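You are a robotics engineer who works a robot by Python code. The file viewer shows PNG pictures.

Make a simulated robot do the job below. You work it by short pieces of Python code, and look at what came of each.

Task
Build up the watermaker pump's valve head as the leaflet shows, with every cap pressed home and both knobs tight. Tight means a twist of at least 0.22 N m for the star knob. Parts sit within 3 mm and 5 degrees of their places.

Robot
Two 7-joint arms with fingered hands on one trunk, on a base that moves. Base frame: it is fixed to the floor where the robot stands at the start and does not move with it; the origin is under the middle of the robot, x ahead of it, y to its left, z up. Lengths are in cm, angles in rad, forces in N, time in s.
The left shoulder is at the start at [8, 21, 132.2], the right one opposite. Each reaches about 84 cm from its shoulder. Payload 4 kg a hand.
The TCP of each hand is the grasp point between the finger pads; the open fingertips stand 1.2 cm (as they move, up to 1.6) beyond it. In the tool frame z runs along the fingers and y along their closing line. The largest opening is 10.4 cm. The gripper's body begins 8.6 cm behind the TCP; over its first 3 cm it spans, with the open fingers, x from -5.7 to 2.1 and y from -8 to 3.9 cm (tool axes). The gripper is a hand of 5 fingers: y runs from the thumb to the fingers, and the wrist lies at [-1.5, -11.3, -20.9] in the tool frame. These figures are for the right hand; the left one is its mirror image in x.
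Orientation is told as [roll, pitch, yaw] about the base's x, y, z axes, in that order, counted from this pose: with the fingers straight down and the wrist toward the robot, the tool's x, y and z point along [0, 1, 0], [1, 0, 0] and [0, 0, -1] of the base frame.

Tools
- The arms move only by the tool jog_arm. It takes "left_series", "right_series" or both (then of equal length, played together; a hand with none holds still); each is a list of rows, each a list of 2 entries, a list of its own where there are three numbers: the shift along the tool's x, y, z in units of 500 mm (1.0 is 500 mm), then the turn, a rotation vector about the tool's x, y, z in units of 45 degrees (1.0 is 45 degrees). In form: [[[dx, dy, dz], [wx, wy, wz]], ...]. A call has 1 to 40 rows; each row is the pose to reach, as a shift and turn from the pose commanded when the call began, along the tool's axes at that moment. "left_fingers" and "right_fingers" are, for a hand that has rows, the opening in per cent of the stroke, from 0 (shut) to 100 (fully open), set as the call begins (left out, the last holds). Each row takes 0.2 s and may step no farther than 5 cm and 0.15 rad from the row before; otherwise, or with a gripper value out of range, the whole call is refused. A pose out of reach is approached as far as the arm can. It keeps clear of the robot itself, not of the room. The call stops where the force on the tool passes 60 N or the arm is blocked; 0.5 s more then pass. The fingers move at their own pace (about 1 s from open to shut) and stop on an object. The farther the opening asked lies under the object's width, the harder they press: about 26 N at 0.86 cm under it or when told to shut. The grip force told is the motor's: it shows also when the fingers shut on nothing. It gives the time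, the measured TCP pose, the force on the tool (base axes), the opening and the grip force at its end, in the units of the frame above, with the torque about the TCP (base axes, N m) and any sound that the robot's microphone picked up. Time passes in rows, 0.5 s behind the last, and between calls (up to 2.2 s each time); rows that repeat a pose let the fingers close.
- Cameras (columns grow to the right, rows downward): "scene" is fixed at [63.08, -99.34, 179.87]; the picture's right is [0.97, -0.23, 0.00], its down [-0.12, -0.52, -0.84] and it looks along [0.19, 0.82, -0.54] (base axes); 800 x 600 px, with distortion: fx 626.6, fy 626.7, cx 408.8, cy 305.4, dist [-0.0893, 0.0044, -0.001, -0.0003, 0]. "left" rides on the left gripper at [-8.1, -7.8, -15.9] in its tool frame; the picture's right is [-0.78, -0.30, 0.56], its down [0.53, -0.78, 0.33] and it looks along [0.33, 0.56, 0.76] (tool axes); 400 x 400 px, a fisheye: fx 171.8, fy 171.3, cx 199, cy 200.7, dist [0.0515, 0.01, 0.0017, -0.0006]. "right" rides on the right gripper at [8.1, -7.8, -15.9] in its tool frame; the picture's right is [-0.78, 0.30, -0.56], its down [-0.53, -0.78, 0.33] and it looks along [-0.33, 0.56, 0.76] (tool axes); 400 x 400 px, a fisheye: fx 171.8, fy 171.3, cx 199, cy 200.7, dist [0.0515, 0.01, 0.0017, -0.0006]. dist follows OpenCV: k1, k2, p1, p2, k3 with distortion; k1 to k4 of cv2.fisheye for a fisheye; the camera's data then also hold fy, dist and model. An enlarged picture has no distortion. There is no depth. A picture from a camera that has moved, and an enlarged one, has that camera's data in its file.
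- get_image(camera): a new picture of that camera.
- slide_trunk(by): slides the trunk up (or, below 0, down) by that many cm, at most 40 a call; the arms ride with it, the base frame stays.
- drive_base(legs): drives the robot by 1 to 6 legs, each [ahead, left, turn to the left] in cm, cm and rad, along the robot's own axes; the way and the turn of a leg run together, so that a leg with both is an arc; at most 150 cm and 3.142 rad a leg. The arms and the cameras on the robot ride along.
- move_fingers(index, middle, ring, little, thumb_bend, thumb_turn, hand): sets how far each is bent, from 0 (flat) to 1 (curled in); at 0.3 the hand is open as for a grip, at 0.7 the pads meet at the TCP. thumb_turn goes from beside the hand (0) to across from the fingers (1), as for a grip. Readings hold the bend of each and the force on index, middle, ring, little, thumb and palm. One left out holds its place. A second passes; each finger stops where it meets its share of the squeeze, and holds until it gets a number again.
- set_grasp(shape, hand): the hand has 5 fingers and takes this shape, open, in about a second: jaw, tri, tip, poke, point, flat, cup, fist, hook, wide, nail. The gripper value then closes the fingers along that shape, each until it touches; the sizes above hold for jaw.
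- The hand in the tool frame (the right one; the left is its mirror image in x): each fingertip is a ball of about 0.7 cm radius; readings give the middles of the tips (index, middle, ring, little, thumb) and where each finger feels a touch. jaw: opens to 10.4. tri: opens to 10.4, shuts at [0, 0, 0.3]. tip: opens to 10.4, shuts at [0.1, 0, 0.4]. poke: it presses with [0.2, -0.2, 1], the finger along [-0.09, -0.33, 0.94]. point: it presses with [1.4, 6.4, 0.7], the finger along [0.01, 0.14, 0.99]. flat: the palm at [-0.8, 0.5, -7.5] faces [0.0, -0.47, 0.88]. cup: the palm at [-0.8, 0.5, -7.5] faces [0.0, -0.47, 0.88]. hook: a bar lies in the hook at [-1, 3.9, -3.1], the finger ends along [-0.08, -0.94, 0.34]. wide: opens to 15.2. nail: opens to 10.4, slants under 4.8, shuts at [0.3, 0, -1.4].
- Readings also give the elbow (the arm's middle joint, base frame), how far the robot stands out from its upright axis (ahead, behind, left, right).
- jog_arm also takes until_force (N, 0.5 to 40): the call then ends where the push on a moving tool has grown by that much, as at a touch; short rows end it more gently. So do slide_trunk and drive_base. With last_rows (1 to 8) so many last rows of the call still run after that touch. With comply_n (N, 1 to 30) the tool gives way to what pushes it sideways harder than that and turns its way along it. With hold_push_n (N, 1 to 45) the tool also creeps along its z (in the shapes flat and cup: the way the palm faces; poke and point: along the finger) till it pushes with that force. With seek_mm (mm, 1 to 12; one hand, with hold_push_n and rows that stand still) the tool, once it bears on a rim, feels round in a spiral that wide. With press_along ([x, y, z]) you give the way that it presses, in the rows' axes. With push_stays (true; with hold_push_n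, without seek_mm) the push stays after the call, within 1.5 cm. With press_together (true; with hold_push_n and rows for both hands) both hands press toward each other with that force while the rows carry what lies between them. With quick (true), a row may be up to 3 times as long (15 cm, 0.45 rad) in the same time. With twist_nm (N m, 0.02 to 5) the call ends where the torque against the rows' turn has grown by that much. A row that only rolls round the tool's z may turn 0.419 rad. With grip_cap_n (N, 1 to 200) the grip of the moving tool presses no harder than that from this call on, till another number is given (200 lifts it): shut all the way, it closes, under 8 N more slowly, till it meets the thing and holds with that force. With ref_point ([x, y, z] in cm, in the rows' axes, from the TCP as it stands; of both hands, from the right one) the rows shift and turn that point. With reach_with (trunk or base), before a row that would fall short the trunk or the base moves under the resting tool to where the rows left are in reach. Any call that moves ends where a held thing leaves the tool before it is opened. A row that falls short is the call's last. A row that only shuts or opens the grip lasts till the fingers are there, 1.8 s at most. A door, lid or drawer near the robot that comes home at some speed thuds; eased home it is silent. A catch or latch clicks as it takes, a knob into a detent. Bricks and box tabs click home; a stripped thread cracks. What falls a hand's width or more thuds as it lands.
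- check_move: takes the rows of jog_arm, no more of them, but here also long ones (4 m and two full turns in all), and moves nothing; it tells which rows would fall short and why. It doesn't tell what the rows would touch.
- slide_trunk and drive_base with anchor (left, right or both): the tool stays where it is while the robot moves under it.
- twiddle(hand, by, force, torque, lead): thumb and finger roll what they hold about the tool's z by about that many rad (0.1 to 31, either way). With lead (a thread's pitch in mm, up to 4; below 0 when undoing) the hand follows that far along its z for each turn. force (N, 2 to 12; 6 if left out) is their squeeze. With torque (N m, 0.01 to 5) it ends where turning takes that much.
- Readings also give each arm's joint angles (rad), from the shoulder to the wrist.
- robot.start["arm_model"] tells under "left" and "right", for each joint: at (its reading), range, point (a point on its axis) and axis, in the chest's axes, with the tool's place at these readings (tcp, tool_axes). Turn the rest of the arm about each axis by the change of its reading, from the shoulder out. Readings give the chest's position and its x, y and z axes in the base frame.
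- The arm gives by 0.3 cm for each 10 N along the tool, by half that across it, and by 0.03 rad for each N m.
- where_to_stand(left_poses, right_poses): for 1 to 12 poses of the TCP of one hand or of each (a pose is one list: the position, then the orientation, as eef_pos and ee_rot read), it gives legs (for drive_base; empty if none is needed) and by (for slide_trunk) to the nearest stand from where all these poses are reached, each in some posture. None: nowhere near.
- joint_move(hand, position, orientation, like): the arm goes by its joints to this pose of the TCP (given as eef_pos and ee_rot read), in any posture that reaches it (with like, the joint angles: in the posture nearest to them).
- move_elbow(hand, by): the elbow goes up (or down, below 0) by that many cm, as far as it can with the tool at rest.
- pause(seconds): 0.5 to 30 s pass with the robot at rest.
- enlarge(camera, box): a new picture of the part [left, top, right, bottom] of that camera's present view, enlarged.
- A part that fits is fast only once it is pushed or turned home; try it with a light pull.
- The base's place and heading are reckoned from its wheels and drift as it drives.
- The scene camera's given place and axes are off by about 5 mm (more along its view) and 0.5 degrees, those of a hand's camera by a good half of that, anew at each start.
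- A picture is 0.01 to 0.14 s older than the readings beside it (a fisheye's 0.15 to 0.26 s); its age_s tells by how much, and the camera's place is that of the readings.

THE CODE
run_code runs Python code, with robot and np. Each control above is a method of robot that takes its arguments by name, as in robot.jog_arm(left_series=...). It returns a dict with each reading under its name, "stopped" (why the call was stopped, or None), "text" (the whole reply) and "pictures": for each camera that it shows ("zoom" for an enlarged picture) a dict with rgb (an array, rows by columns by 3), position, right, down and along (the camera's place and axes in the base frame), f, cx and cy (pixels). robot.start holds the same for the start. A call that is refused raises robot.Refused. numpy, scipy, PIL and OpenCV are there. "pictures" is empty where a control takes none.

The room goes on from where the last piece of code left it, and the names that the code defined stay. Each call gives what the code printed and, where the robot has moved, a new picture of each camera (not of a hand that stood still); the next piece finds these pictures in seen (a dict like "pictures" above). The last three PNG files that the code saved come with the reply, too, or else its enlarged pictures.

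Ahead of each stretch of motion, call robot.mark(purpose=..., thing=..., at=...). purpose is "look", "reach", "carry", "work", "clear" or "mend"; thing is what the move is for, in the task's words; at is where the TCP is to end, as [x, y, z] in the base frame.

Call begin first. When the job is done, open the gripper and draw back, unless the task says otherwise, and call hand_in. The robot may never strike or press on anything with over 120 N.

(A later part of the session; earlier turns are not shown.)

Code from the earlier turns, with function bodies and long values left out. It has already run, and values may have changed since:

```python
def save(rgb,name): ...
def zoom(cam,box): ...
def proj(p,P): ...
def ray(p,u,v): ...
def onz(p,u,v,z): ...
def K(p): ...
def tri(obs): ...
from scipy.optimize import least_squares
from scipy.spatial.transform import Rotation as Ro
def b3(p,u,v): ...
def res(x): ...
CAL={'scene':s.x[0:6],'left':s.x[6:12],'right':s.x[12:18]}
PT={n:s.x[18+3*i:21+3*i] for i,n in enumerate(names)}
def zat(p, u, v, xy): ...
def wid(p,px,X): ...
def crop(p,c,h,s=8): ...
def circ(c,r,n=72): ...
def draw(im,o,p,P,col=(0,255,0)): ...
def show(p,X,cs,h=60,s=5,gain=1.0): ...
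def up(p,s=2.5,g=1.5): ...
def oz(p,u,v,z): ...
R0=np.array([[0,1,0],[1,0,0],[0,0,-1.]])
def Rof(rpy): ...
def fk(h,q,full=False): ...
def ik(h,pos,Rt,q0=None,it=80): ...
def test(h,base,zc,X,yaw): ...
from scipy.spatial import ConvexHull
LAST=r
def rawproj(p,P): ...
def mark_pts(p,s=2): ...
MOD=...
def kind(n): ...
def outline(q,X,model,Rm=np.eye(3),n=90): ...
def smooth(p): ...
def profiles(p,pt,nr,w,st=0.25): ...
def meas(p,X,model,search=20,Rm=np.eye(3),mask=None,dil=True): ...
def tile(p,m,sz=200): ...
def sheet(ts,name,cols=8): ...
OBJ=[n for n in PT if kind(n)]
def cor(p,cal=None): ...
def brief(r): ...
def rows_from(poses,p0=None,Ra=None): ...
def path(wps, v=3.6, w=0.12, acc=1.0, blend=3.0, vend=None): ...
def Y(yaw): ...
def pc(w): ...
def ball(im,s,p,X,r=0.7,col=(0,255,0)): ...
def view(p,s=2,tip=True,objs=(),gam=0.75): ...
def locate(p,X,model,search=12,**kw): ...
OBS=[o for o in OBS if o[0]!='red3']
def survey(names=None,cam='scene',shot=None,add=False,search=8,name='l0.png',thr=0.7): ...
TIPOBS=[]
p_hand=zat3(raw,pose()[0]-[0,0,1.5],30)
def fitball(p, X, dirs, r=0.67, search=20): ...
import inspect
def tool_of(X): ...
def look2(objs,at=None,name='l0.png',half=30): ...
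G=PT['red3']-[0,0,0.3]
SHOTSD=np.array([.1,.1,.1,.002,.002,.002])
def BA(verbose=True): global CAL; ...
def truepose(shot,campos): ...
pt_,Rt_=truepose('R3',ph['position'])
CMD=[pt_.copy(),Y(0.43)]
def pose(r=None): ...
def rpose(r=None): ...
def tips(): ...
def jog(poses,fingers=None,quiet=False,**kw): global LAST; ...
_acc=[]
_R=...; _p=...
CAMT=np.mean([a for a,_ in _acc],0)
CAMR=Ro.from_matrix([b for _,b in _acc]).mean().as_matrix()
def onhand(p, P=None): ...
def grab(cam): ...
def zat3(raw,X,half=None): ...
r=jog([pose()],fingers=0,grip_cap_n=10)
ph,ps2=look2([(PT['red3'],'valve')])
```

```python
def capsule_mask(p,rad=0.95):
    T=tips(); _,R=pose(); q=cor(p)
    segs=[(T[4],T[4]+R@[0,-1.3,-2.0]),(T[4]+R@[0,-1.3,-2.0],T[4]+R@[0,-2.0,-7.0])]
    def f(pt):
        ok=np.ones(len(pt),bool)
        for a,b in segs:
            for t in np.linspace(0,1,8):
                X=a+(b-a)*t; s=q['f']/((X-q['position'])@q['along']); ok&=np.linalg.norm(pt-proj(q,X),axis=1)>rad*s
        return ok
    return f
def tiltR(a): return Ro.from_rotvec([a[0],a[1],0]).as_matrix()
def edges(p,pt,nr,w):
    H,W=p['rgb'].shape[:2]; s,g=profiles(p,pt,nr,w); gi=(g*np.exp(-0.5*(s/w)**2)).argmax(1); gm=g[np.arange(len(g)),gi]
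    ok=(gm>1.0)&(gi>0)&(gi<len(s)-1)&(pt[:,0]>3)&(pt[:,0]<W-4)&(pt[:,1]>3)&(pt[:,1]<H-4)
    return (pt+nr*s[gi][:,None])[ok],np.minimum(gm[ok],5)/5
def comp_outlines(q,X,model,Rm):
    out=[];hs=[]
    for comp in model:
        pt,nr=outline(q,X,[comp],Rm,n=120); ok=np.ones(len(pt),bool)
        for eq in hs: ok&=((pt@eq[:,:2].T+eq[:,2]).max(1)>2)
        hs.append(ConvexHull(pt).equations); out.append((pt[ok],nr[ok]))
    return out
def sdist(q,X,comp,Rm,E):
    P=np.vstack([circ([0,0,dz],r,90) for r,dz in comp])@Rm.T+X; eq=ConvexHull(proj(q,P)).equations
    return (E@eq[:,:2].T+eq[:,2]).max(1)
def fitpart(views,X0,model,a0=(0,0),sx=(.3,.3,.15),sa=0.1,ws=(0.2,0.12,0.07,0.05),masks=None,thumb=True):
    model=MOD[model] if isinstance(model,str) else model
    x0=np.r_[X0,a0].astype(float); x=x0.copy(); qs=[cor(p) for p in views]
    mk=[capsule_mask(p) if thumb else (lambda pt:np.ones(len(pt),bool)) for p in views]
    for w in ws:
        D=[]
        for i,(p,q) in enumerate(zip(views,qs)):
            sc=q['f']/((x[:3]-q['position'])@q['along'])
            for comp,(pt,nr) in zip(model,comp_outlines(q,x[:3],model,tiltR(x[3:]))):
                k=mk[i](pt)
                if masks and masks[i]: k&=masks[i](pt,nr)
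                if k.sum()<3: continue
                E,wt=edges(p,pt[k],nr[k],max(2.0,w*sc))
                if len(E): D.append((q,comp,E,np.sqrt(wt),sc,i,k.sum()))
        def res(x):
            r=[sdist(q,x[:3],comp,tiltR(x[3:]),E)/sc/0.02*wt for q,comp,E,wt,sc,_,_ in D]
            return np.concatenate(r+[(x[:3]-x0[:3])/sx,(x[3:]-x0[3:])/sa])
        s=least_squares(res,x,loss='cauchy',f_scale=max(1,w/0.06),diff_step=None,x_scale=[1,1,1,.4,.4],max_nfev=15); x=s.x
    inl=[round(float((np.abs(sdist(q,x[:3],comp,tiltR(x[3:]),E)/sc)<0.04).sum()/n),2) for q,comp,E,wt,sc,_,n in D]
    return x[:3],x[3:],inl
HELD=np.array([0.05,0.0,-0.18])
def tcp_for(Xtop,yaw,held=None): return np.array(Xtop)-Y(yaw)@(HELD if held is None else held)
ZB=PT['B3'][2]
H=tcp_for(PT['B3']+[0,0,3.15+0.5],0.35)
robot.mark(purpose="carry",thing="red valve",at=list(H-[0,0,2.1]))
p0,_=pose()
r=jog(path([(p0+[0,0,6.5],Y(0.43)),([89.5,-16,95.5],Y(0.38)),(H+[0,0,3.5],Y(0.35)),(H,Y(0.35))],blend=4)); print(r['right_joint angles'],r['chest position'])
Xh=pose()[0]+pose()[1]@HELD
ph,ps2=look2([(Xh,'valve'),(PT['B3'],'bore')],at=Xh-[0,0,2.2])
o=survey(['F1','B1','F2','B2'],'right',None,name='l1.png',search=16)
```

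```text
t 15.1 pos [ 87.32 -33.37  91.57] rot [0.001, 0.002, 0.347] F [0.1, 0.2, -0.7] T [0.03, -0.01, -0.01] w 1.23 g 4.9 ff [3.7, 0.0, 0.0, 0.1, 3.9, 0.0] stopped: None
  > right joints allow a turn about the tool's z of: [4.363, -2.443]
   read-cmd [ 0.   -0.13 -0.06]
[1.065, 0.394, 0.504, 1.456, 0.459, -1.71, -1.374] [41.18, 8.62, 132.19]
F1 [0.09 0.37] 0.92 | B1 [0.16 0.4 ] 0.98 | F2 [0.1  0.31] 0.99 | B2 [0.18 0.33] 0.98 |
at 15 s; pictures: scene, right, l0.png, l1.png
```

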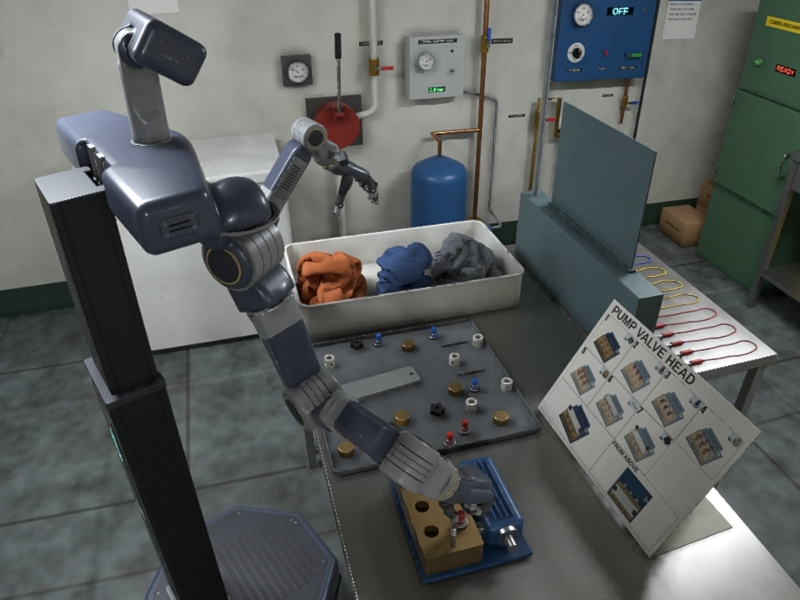

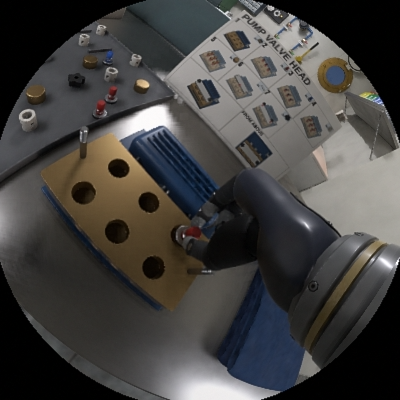

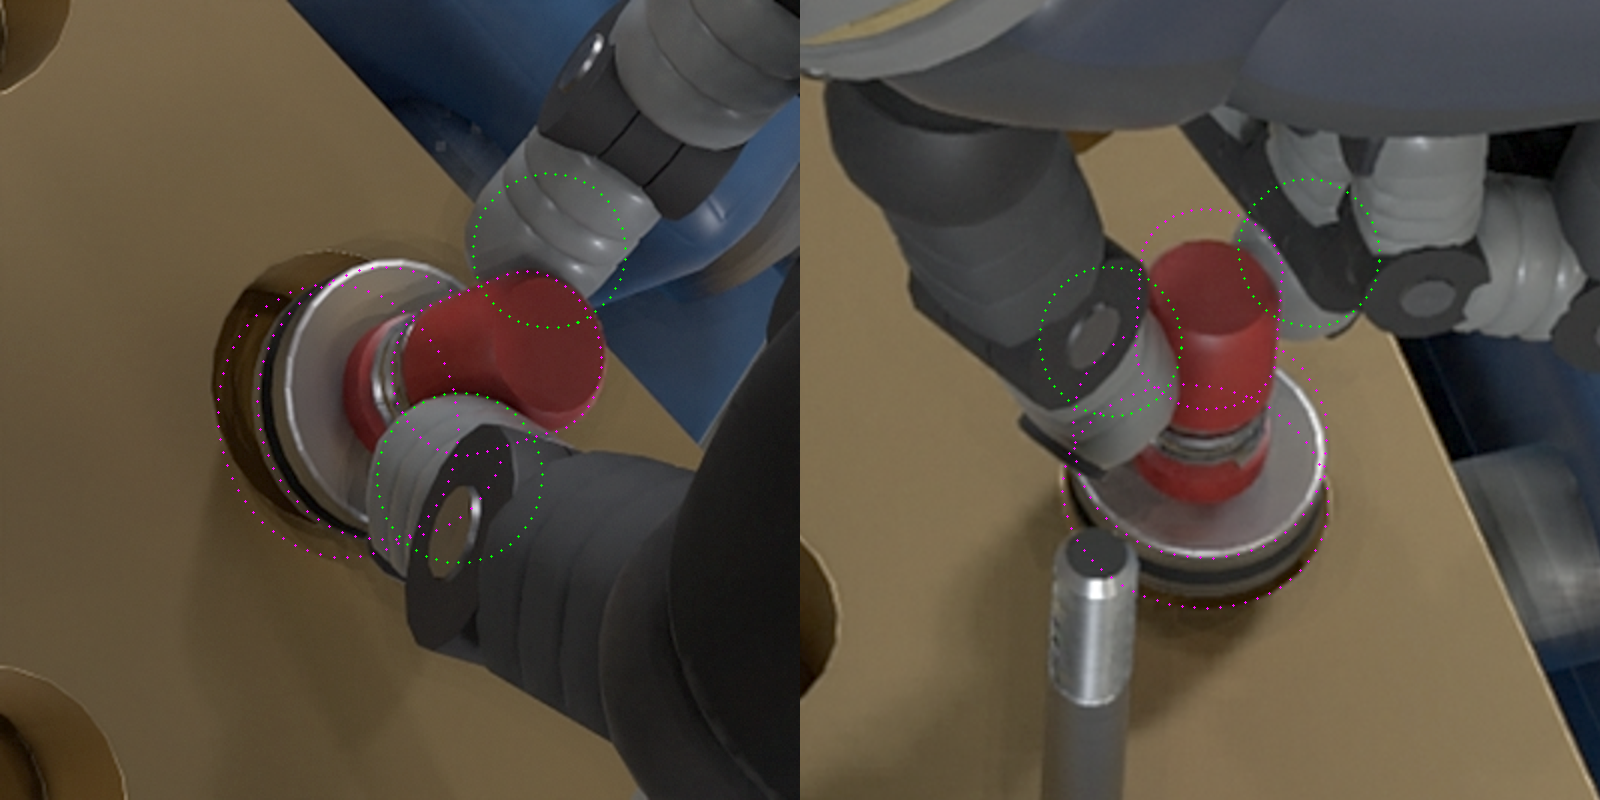

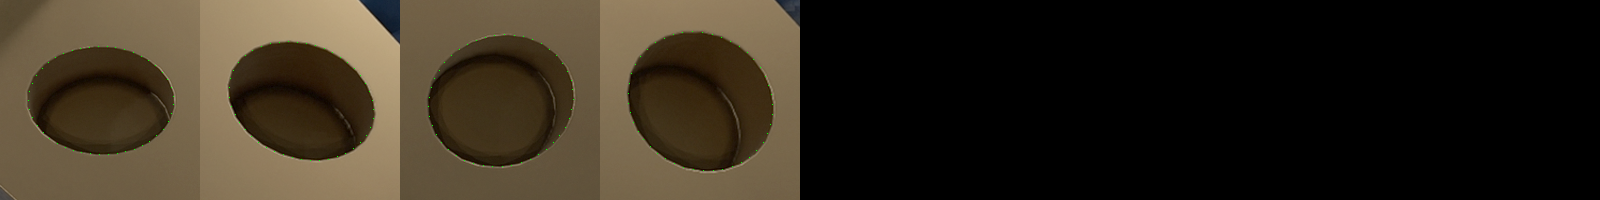

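```python
for n,(X,m,p) in o.items(): p['shot']='R4'; OBS.append((n,p,m))
OBS=[(n if n!='red3' else 'red3_0',p,m) for n,p,m in OBS]; PT['red3_0']=PT['red3'].copy()
o=survey(['F3','cage2','cage3','cage5','capC','capB','capE','red1','red2','knob1'],'right','R4',add=True,name='l1.png',search=20,thr=0.75)
BA(['F1','B1','F3','B3','red1','blue2'])
def sync(shot,campos):
    s=CAL['shot'][shot]; Q=Ro.from_rotvec(s[3:]).as_matrix(); p,R=pose()
    return campos+s[:3]+Q@(p-campos),Q@R
tp=sync('R4',ph['position']); print('true',tp[0],Ro.from_matrix(tp[1]@R0.T).as_euler('xyz')*1000,'cmd',CMD[0],'read',rpose()[0])
CMD[0],CMD[1]=tp
Xh=pose()[0]+pose()[1]@HELD
ph,ps2=look2([],at=Xh-[0,0,2.2],name=None)
X,a,inl=fitpart([ph,ps2],Xh,'valve'); print(X,a*57.3,inl,tool_of(X))
bot=X+tiltR(a)@[0,0,-2.9]; print('bottom-bore',bot-PT['B3'])
def both(ph,ps_,objs,c,name='l0.png'):
    u,v=proj(cor(ps_),c); b=view(ps_,3,objs=objs); u=int(np.clip(u*3,400,b.shape[1]-400)); v=int(np.clip(v*3,400,b.shape[0]-400))
    save(np.hstack([view(ph,objs=objs),b[v-400:v+400,u-400:u+400]]),name)
both(ph,ps2,[(X,'valve',tiltR(a)),(PT['B3'],'bore')],X-[0,0,2])
```

```text
F3 [0.12 0.22] 1.0 | cage2 [0.04 0.51] 0.97 | cage3 [0.24 0.64] 0.94 | cage5 [0.21 0.83] 0.97 | capC [0.07 0.56] 0.87 | capB not seen
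capE [0.33 0.6 ] 0.93 | red1 [0.17 0.49] 0.84 | red2 [0.21 0.58] 0.81 | knob1 [0.13 0.66] 1.0 | 
cost 38.5 349 147
[[-0.43  0.    1.09 -0.61 -0.15 -0.1 ]
 [-0.07  0.22  0.27 -0.02  0.26 -0.25]
 [ 0.09 -0.08  0.62 -0.09  0.03  0.  ]] [ 0.19 -0.28  0.01]
sd right [0.04 0.04 0.06 0.08 0.08 0.1 ]
B1 [ 86.75 -21.8   88.27] [0.07 0.08 0.08]
B3 [ 87.34 -32.98  88.27] [0.09 0.1  0.08]
F1 [ 81.56 -22.07  88.27] [0.08 0.08 0.08]
F3 [ 82.14 -33.25  88.28] [0.09 0.1  0.08]
blue2 [84.56 29.42 85.69] [0.09 0.1  0.08]
red1 [92.65 -8.61 85.68] [0.07 0.07 0.08]
L1 [-0.04  0.04 -0.05  0.73  0.14  0.63]
R0 [ 0.   -0.01  0.06 -1.47  0.61  0.68]
R1 [ 0.01 -0.04  0.05 -0.28  0.45  0.49]
R2 [ 0.    0.06 -0.09  1.52 -0.62 -0.34]
R3 [ 0.03  0.02  0.17 -0.82 -1.16  0.16]
R4 [-0.   -0.09 -0.14  0.61  1.15 -1.53]
true [ 87.29 -33.33  91.47] [  0.96   0.87 348.47] cmd [ 87.32 -33.24  91.63] read [ 87.32 -33.37  91.57]
[ 87.22 -33.24  91.78] [-0.77 -1.7 ] [1.0, 0.89, 1.0, 0.83] [ 0.12 -0.04 -0.31]
bottom-bore [-0.03 -0.3   0.61]
at 15 s; pictures: l1.png, l0.png
```

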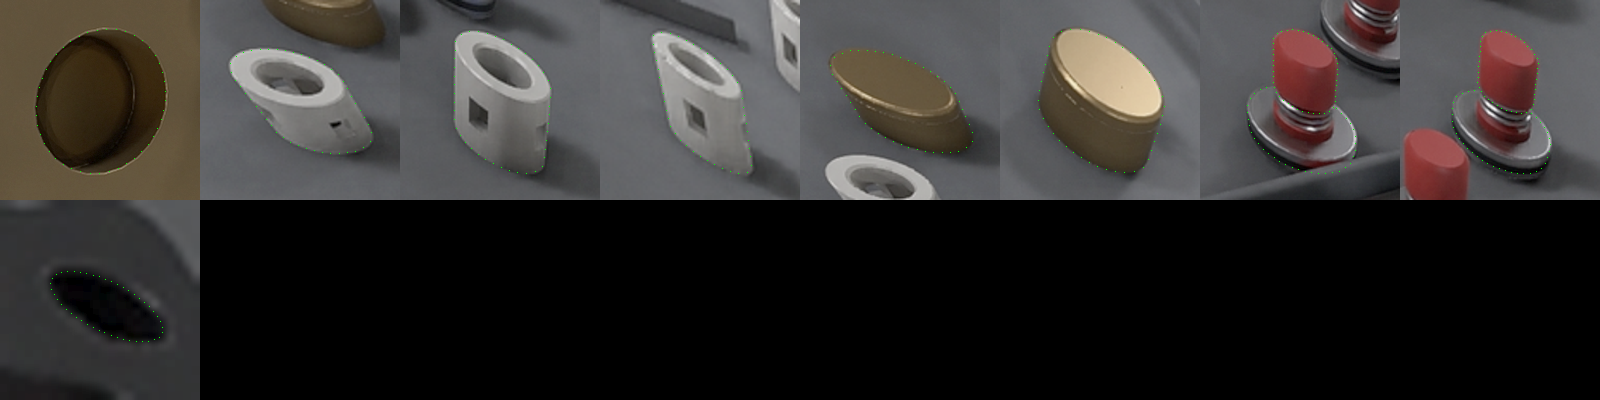

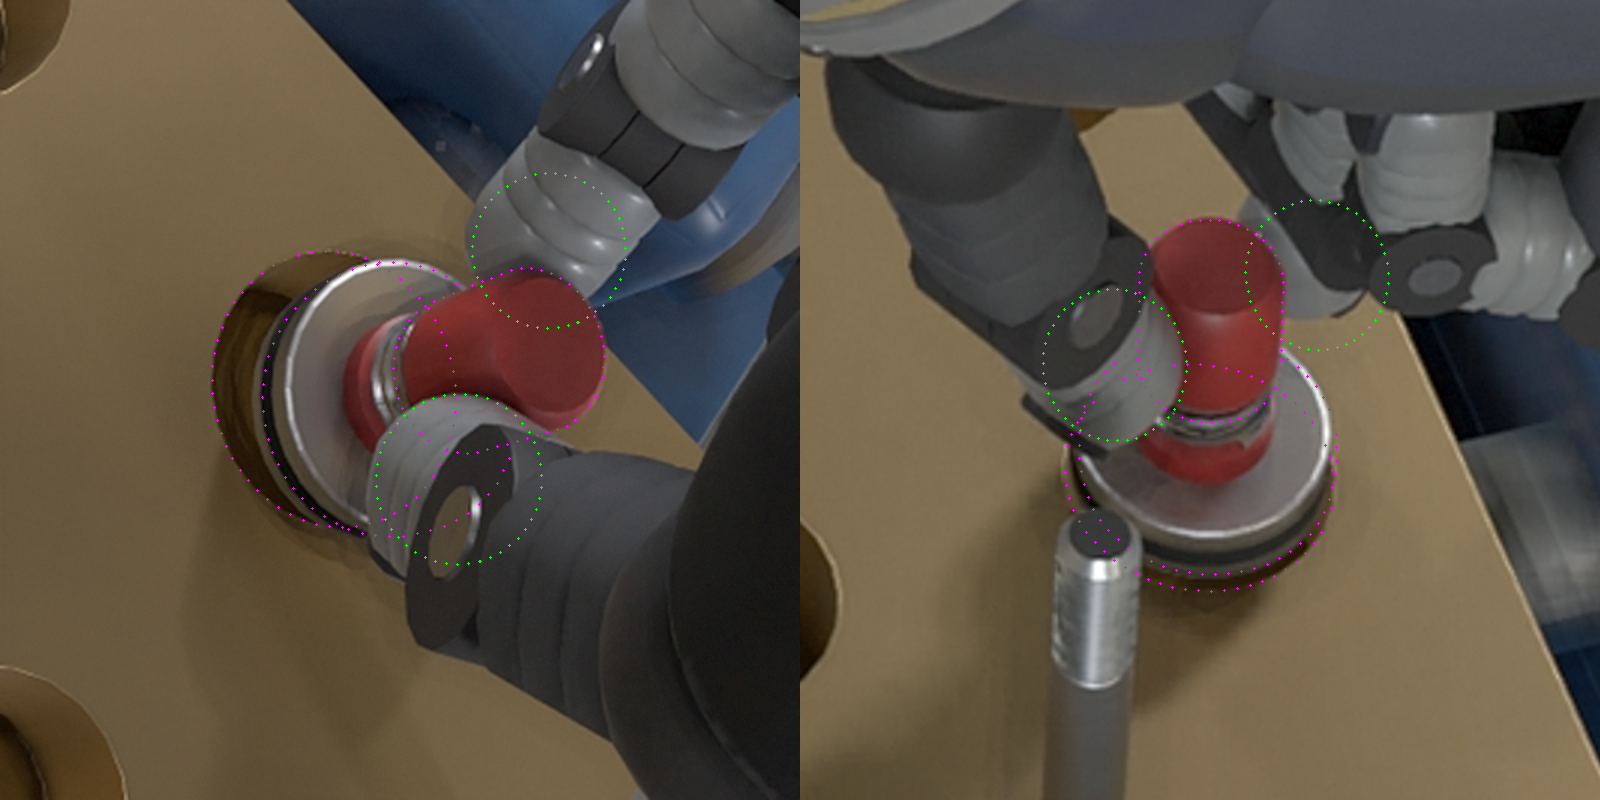

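```python
MOD['valve']=[[(0.55,0),(0.69,-0.14),(0.69,-1.4)],[(1.22,-2.55),(1.26,-2.6),(1.26,-3.12),(1.2,-3.2)]]
X,a,inl=fitpart([ph,ps2],X,'valve'); print(X,a*57.3,inl,tool_of(X))
bot=X+tiltR(a)@[0,0,-3.2]; d=PT['B3']-bot; print('bore-bottom',d)
both(ph,ps2,[(X,'valve',tiltR(a)),(PT['B3'],'bore')],X-[0,0,2],'l1.png')
assert np.linalg.norm(d[:2]-[0.03,0.3])<0.1
p0,R=pose(); dxy=np.r_[d[:2],0]
pp=[(p0+dxy*0.7,R),(p0+dxy+[0,0,-0.1],R)]+[(p0+dxy+[0,0,-z],R) for z in (0.35,0.7,1.1,1.4,1.7,1.9,2.1,2.3)]
r=jog(pp,until_force=2.5); print(r['right_fingertips'])
Xh=X+(pose()[0]-p0)
ph,ps2=look2([(Xh,'valve',tiltR(a)),(PT['B3'],'bore')],at=Xh-[0,0,1.2])
```

```text
[ 87.22 -33.25  91.84] [-0.55 -2.03] [1.0, 1.0, 1.0, 0.92] [ 0.11 -0.04 -0.36]
bore-bottom [ 0.01  0.3  -0.37]
t 17.9 pos [ 87.26 -32.89  89.44] rot [0.001, 0.002, 0.347] F [1.3, -0.3, 1.6] T [-0.01, -0.02, 0.04] w 1.06 g 5.9 ff [5.0, 0.0, 0.0, 0.0, 5.1, 0.0] stopped: stopped in row 10 (right hand): the force on the tool changed by as much as was asked; the commanded pose now lies on the row's line, as far along as the tool got
  > right joints allow a turn about the tool's z of: [4.363, -2.269]
  > stopped in row 10 (right hand): the force on the tool changed by as much as was asked; the commanded pose now lies on the row's line, as far along as the tool got
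   read-cmd [0. 0. 0.]
[[0.15, 1.26, 0.43], [-0.86, -0.21, -5.77], [-2.5, -0.4, -6.47], [-3.64, -0.59, -7.0], [0.13, -1.17, 0.35]]
at 18 s; pictures: scene, right, l1.png, l0.png
```

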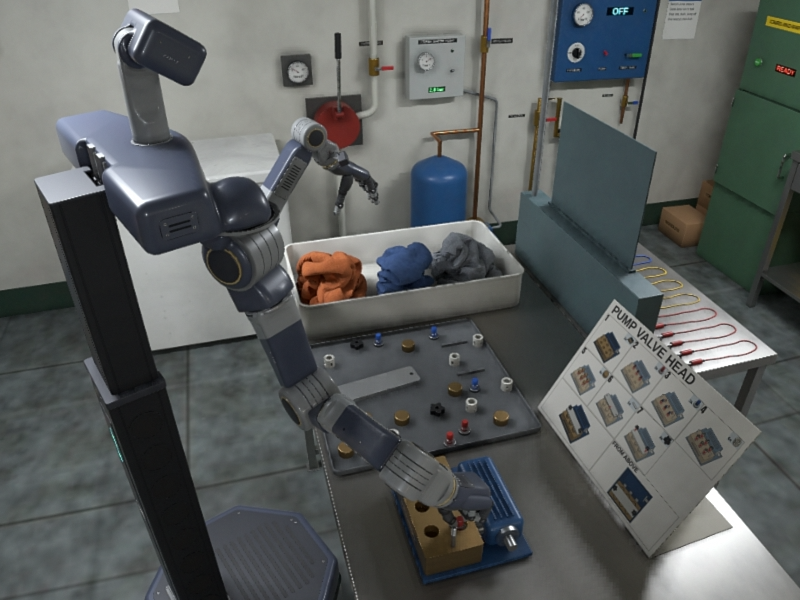

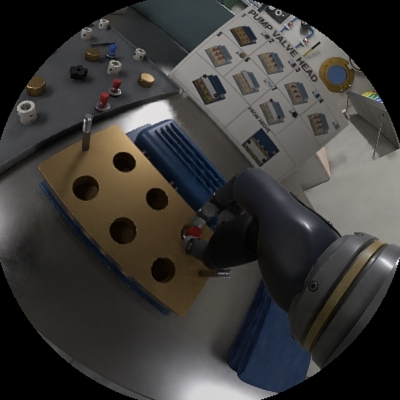

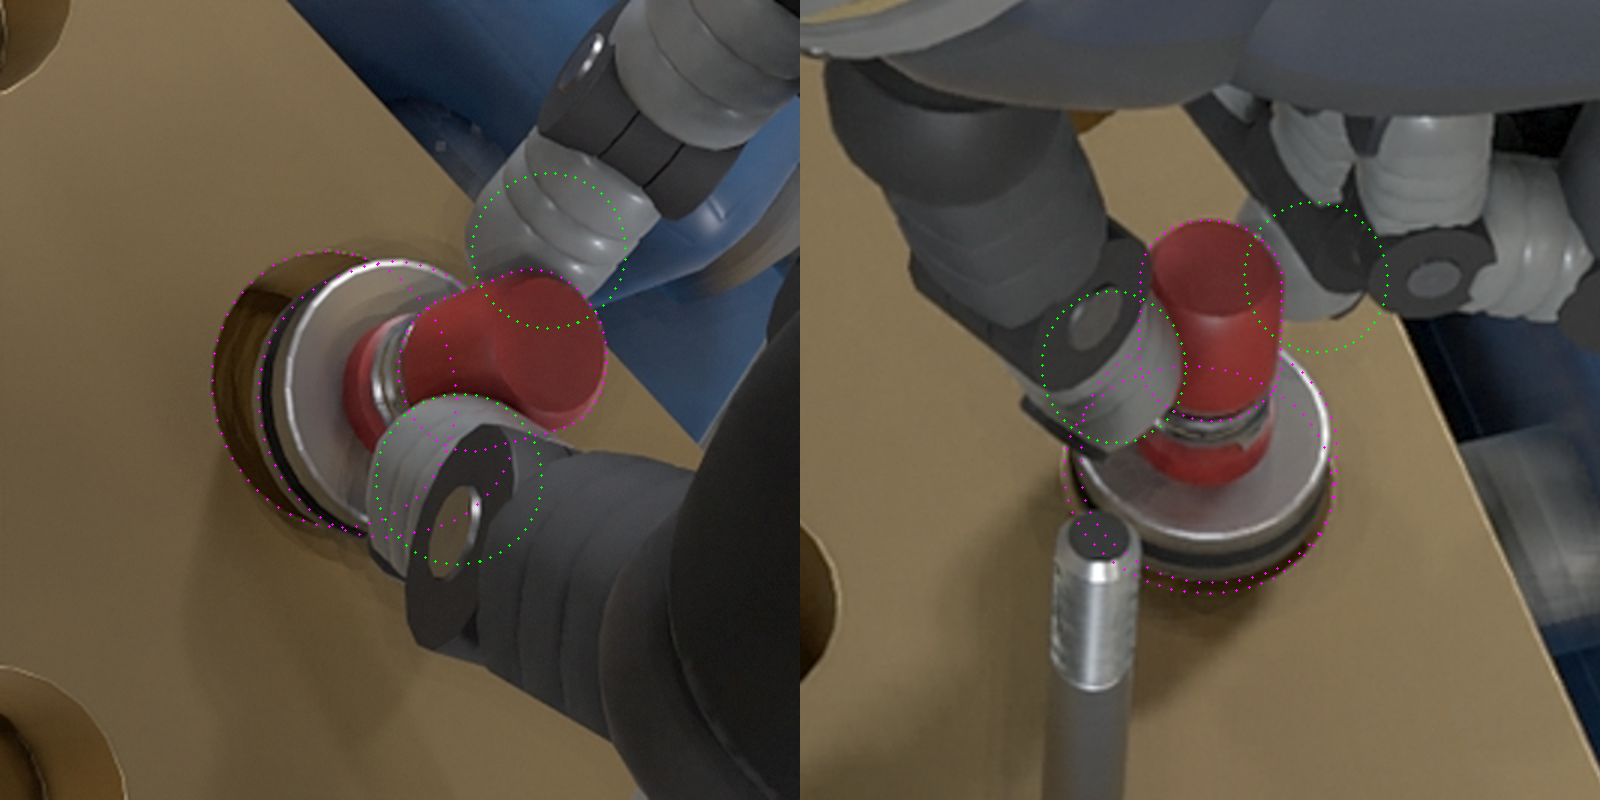

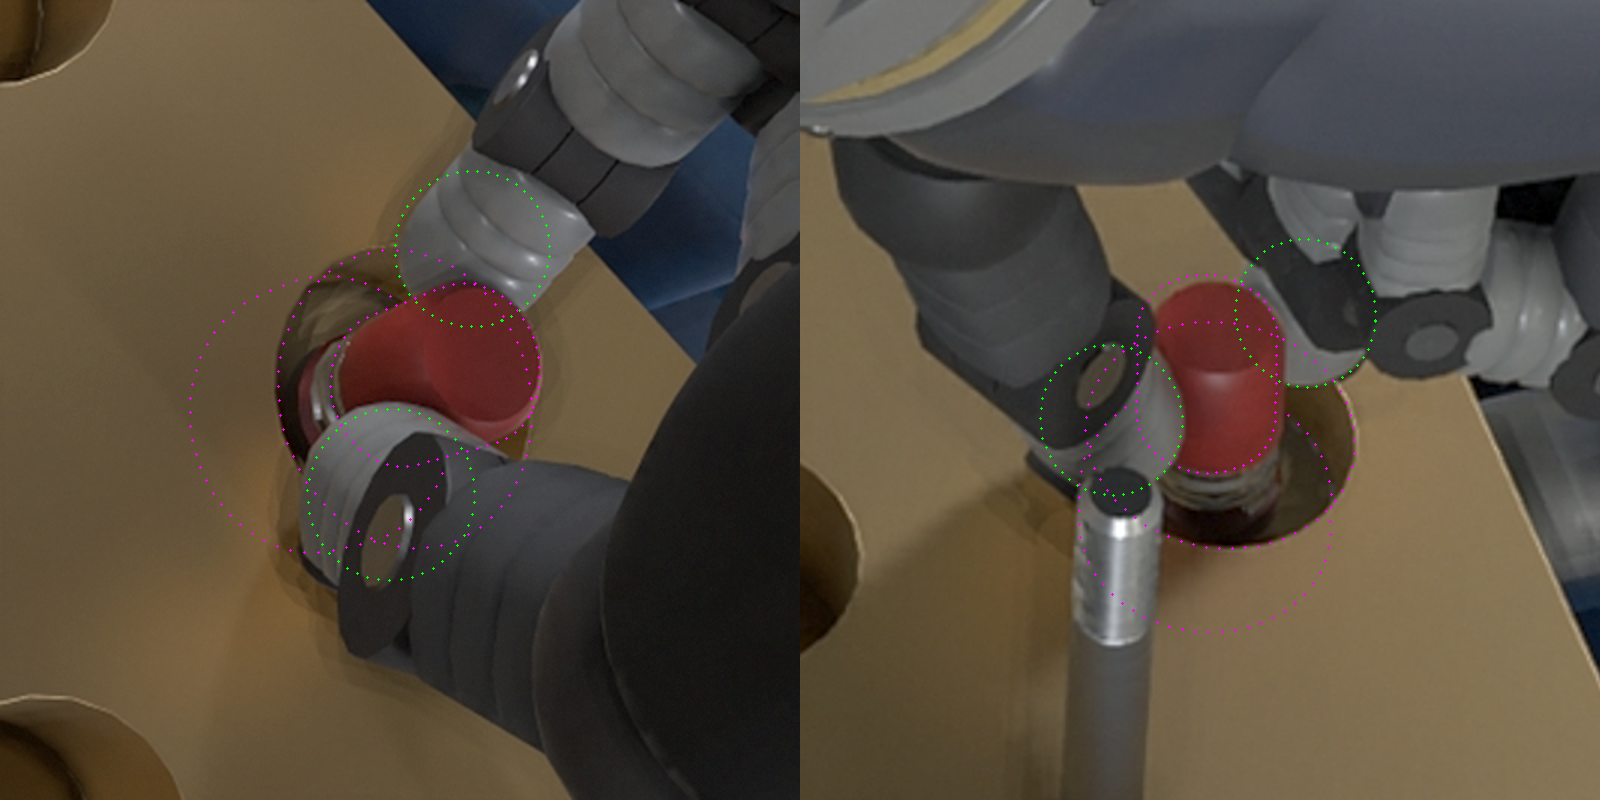

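```python
GONE={'red3','red3_0'}; FILLED={'B3'}
NSHOT=[5]
def segdist(a,b,X):
    t=np.clip((X-a)@(b-a)/((b-a)@(b-a)),0,1); return np.linalg.norm(a+t*(b-a)-X)
def visible(rw,X):
    q=cor(rw); d=X-q['position']; d/=np.linalg.norm(d)
    th=np.arccos(d@q['along']); u,v=rawproj(rw,X)[0]
    if th>0.95 or d[2]>-0.35: return False
    if u>185 and 170<v<300: return False
    if u>250 and v>160: return False
    return True
def resync(names=None,maxn=7,add=False,search=18,quiet=False,sheetname=None):
    rw=grab('right'); p0,R=pose()
    if names is None:
        names=[n for n in OBJ if n not in GONE and n not in FILLED and visible(rw,PT[n]-[0,0,0.5])]
        names.sort(key=lambda n:np.linalg.norm(PT[n]-p0)+(0 if kind(n) in('bore','cage') else 5)); names=names[:maxn]
    ob=[];ts=[]
    for n in names:
        p=zat3(rw,PT[n]-[0,0,0 if kind(n)=='bore' else 1],30); m=meas(p,PT[n],MOD[kind(n)],search=search)
        if m and m['inl']>0.68: ob.append((n,p,m)); ts.append(tile(p,m))
        p.pop('sm',None)
    if sheetname and ts: sheet(ts,sheetname)
    rp=rpose()[0]
    def res(x):
        cal=dict(CAL,shot={'x':x}); r=[]
        for n,p,m in ob:
            r.append((proj(cor(dict(p,shot='x'),cal),PT[n])-m['uv'])/np.hypot(0.4,m['scale']*{'bore':0.01,'cage':0.02,'cap':0.03,'valve':0.03}.get(kind(n),0.025)))
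        return np.concatenate(r+[x[:3]/0.2,x[3:]/0.002])
    s=least_squares(res,np.zeros(6),loss='cauchy',f_scale=2,x_scale=[1,1,1,.02,.02,.02]); x=s.x
    Q=Ro.from_rotvec(x[3:]).as_matrix(); c=rw['position']; pn=c+x[:3]+Q@(p0-c)
    if add:
        sh='R%d'%NSHOT[0]; NSHOT[0]+=1
        for n,p,m in ob:
            p=dict(p,shot=sh,rgb=None); OBS.append((n,p,m))
    CMD[0],CMD[1]=pn,Q@R
    if not quiet: print('resync',[n for n,_,_ in ob],'cost',round(s.cost,1),'moved',pn-p0,x[3:]*1e3,'read-true',rp-pn)
    return s.cost
def release_path(wps,still=1,**kw): return [pose()]*still+path(wps,**kw)
robot.mark(purpose="clear",thing="red valve",at=list(pose()[0]+[0,0,4]))
jog([pose()],fingers=pc(3.0))
G=PT['red1']-[0,0,0.2]
robot.mark(purpose="reach",thing="red valve",at=list(G))
p0,R=pose()
r=jog(path([(p0+[0,0,4.5],R),([91.5,-15,94],Y(0.25)),(G+[0,0,5],Y(0.2)),(G+[0,0,1.6],Y(0.2))],blend=3))
resync(add=True,sheetname='l1.png')
ph,ps2=look2([(PT['red1'],'valve')],at=PT['red1']-[0,0,1])
for q_ in (ph,ps2):
    X,m=locate(q_,PT['red1'],'valve'); print(X,tool_of(X),m['inl'])
sraw=grab('scene'); pz=zat3(sraw,PT['B3']); save(view(pz,1.5,tip=False,objs=[(PT['B3']+[0,0,1.5],[MOD['valve'][0]])]),'l2.png')
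```

```text
t 20.1 pos [ 87.26 -32.8   89.31] rot [0.001, 0.002, 0.347] F [0.9, 0.3, 0.2] T [0.0, -0.01, 0.0] w 2.6 g 0.1 ff [0.8, 0.1, 0.0, 0.0, 0.8, 0.0] stopped: None
  > right joints allow a turn about the tool's z of: [4.363, -2.269]
   read-cmd [ 0.    0.09 -0.13]
t 23.5 pos [92.76 -8.54 87.15] rot [0.001, 0.001, 0.205] F [1.3, -0.2, 0.6] T [0.0, -0.05, -0.01] w 2.82 g 0.0 ff [0.0, 0.0, 0.0, 0.0, 0.0, 0.1] stopped: None
  > right joints allow a turn about the tool's z of: [3.665, -3.316]
   read-cmd [0.11 0.07 0.07]
resync ['cage2', 'cage3', 'knob1', 'capC', 'capE', 'capD', 'cage4'] cost 3.1 moved [ 0.    0.09 -0.03] [-0.01  0.41  5.32] read-true [ 0.11 -0.01  0.09]
[92.65 -8.63 85.68] [-0.1  -0.02  1.37] 0.7453416149068323
[92.65 -8.6  85.68] [-0.07 -0.01  1.37] 0.7763975155279503
at 24 s; pictures: scene, right, l1.png, l0.png, l2.png
```

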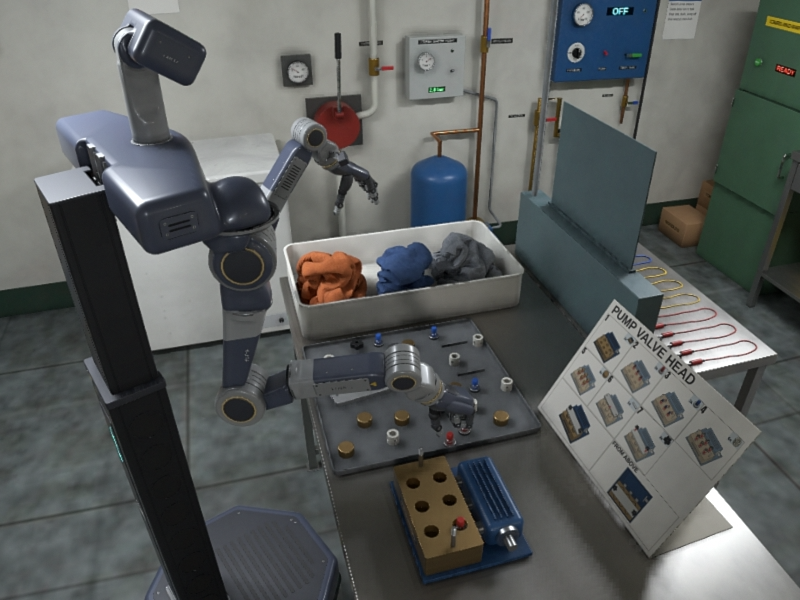

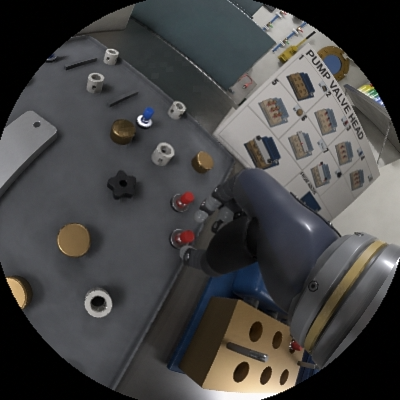

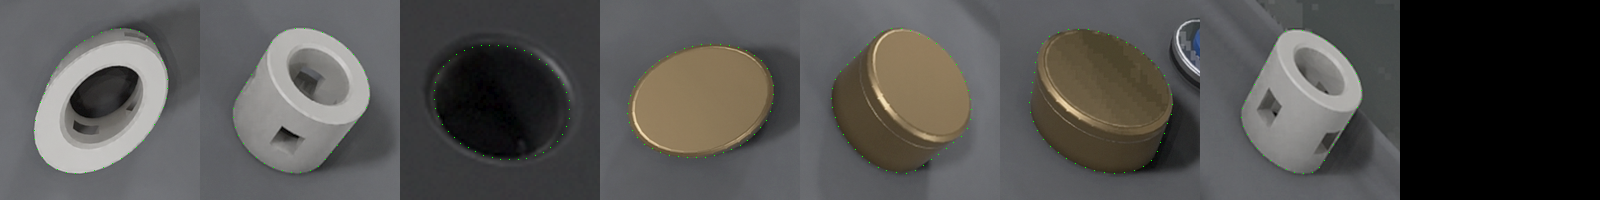

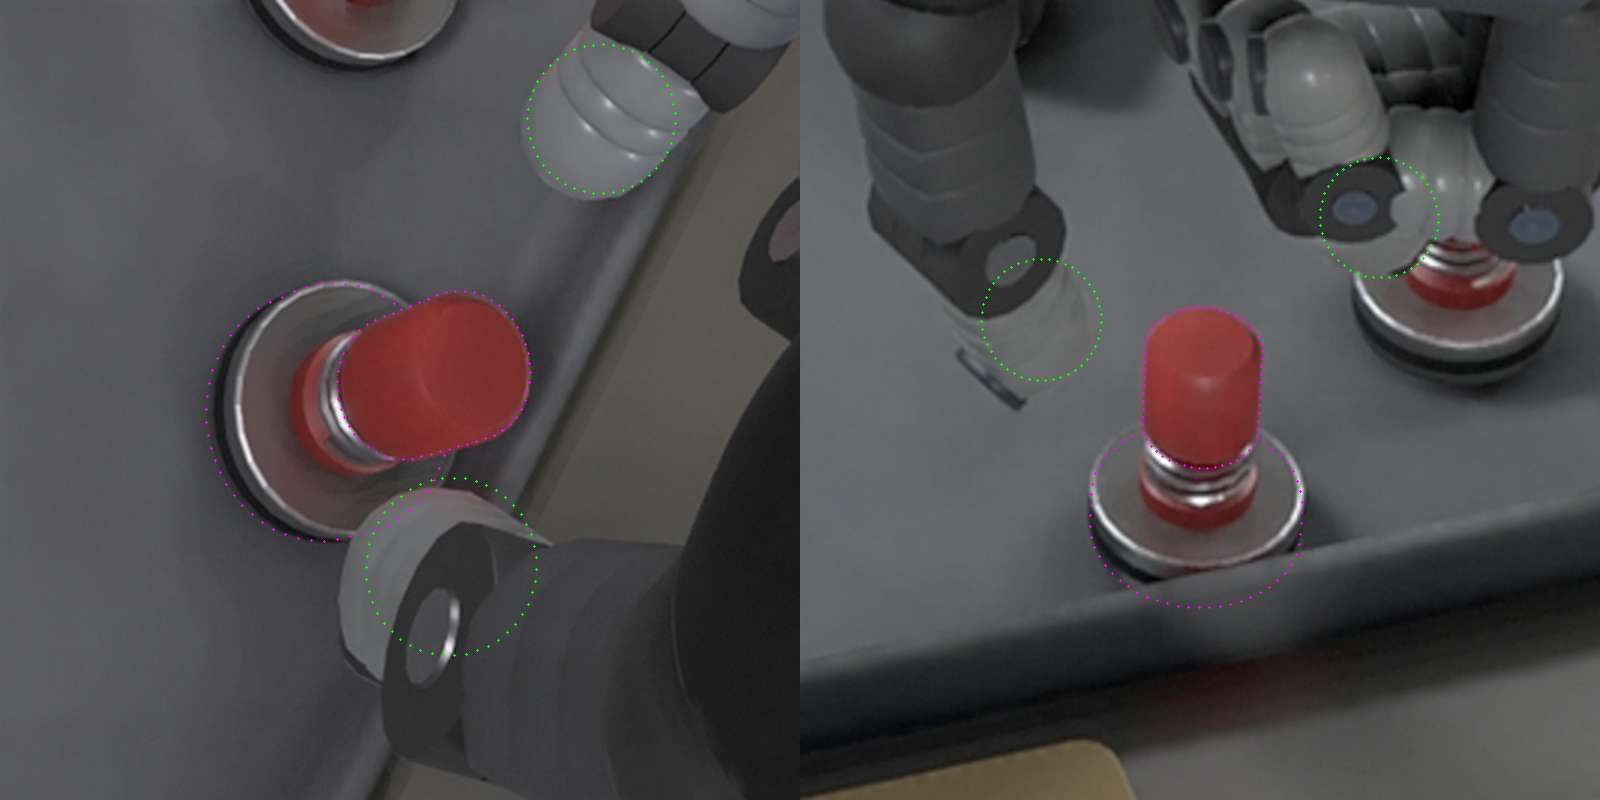

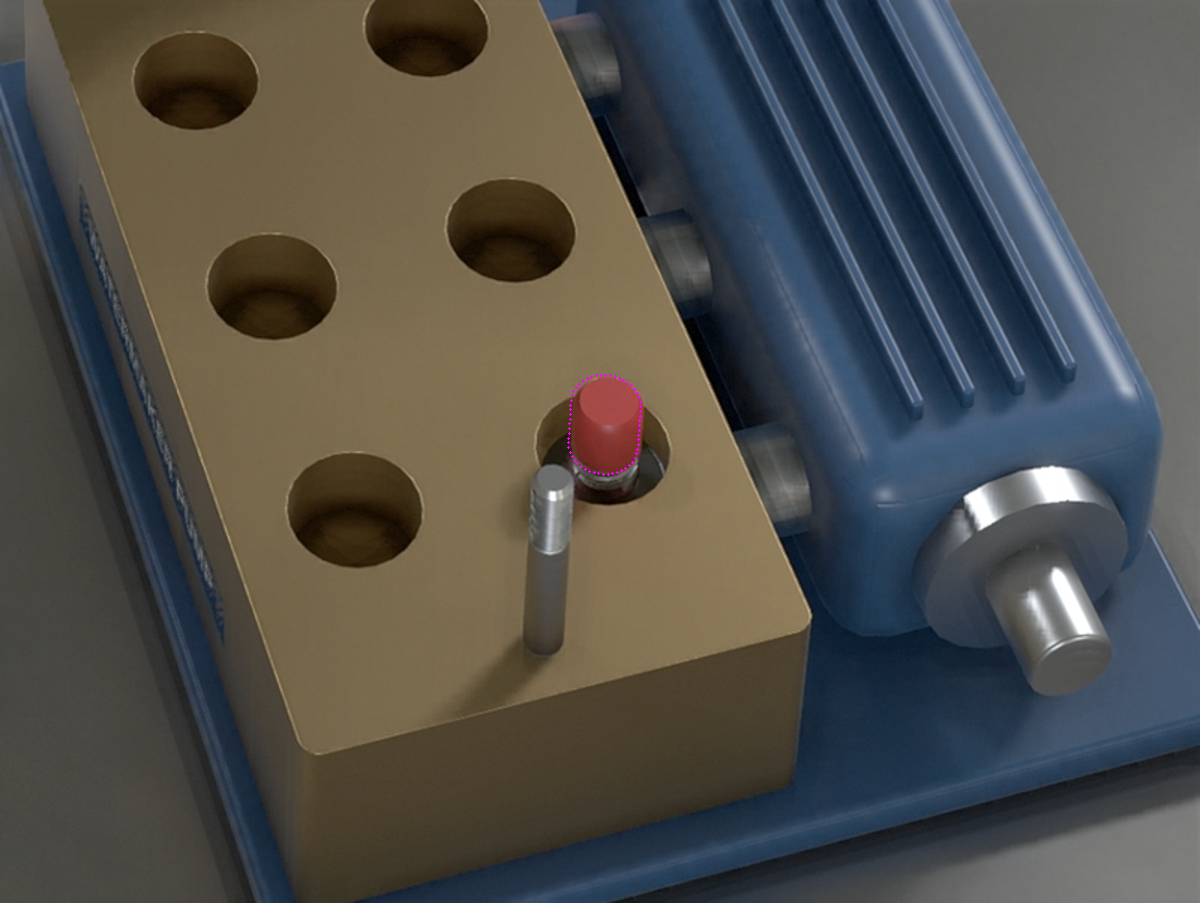

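```python
MOD['valve']=[[(0.55,0),(0.69,-0.14),(0.69,-1.4)],[(1.22,-2.48),(1.26,-2.53),(1.26,-3.02),(1.2,-3.1)]]
HT={'valve':3.1,'cage':2.4,'cap':1.8}
GZ={'valve':-0.15,'cage':-0.2,'cap':-0.35}
def yaw_of(R): return Ro.from_matrix(R@R0.T).as_euler('xyz')[2]
def pick(n,cap=10,gx=0.04,check=True):
    global HELD,HTILT
    k=kind(n); p0,R=pose(); R=Y(yaw_of(R))
    if check:
        c=PT[n]-[0,0,1]; ph=zat3(grab('right'),c,30); X,m=locate(ph,PT[n],k,search=20,mask=lambda pt,nr:capsule_mask(ph)(pt))
        print(n,'seen off',X-PT[n],round(m['inl'],2)); assert m['inl']>0.55 and np.linalg.norm(X-PT[n])<0.25,'part not where expected'
    else: X=PT[n]
    G=X-R@[gx,0,GZ[k]]
    jog(path([(G,R)],v=1.0,acc=0.6),quiet=True)
    r=jog([pose()],fingers=0,grip_cap_n=cap); print('tips',r['right_fingertips'][0],r['right_fingertips'][4])
    GONE.add(n)
    ph,ps_=look2([],at=X-[0,0,HT[k]/2],name=None)
    Xf,a,inl=fitpart([ph,ps_],X,k,sx=(.3,.3,.03)); HELD=tool_of(Xf); HTILT=pose()[1].T@np.r_[a,0]
    print('held at',HELD,'tilt',a*57.3,inl); both(ph,ps_,[(Xf,k,tiltR(a))],X-[0,0,HT[k]/2],'l1.png')
    return r
def carry(k,target,yaw,via,top,gap=0.45,lift=6.5,**kw):
    # top: height of the rim that the part enters, over the block
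    R=Y(yaw); a=R@HTILT; Xtop=PT[target]+[0,0,top+gap]-tiltR(a)@[0,0,-HT[k]]
    H=Xtop-R@HELD; p0,Ra=pose()
    robot.mark(purpose="carry",thing=THING,at=[float(v) for v in H-[0,0,gap+1.6]])
    wps=[(p0+[0,0,lift],Ra)]+via+[(H+[0,0,3.0],R),(H,R)]
    r=jog(path(wps,blend=4,**kw)); print('joints',r['right_joint angles'])
    return r
def lineup(k,target,top,add=False,names=None,extra=(),scene=True):
    global HELD,HTILT
    FILLED.add(target)
    resync(names,add=add)
    p0,R=pose(); Xh=p0+R@HELD; a0=(R@HTILT)[:2]; c=Xh-[0,0,HT[k]*0.7]
    ph,ps_=look2([],at=c,name=None)
    X,a,inl=fitpart([ph,ps_] if scene else [ph],Xh,k,a0=a0,sx=(.2,.2,.1) if scene else (.2,.2,.03),sa=0.05 if scene else 0.03)
    HELD=tool_of(X); HTILT=R.T@np.r_[a,0]
    bot=X+tiltR(a)@[0,0,-HT[k]]; d=PT[target]+[0,0,top]-bot
    print('held',HELD,'tilt',a*57.3,inl,'to go',d)
    both(ph,ps_,[(X,k,tiltR(a)),(PT[target],'bore')]+list(extra),c)
    return d,a,inl
THING="red valve"
pick('red1')
carry('valve','B2',0.35,[([90,-17,95],Y(0.3))],0)
d,a,inl=lineup('valve','B2',0,add=True)
```

```text
red1 seen off [-0.   -0.02  0.  ] 0.83
t 26.1 pos [92.83 -8.67 85.48] rot [0.003, -0.001, 0.204] F [-0.6, 0.0, 0.5] T [0.02, -0.03, 0.02] w 0.55 g 10.1 ff [9.9, 0.0, 0.1, 0.1, 10.1, 0.0] stopped: None
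  > right joints allow a turn about the tool's z of: [3.665, -3.316]
   read-cmd [ 0.18 -0.   -0.05]
tips [0.09, 1.13, 0.41] [-0.08, -1.09, 0.27]
held at [ 0.13 -0.03 -0.11] tilt [-3.07 -2.01] [1.0, 1.0, 1.0, 0.86]
t 28.6 pos [ 86.91 -27.49  91.71] rot [0.0, -0.004, 0.349] F [-0.3, -0.4, -0.6] T [0.01, 0.01, 0.01] w 0.57 g 9.8 ff [9.9, 0.1, 0.0, 0.0, 9.9, 0.0] stopped: None
  > right joints allow a turn about the tool's z of: [4.538, -0.698]
   read-cmd [-0.07 -0.14  0.01]
joints [0.902, 0.229, 0.529, 1.651, 0.52, -1.674, -1.246]
resync ['F2', 'B1', 'F1', 'cage2', 'red2', 'cage3', 'knob1'] cost 3.9 moved [-0.03 -0.07  0.39] [-0.58 -3.03 -1.4 ] read-true [-0.04 -0.07 -0.39]
held [0.13 0.   0.01] tilt [-2.44 -1.55] [0.99, 0.86, 1.0, 0.81] to go [ 0.05  0.05 -0.72]
at 29 s; pictures: scene, right, l1.png, l0.png
```

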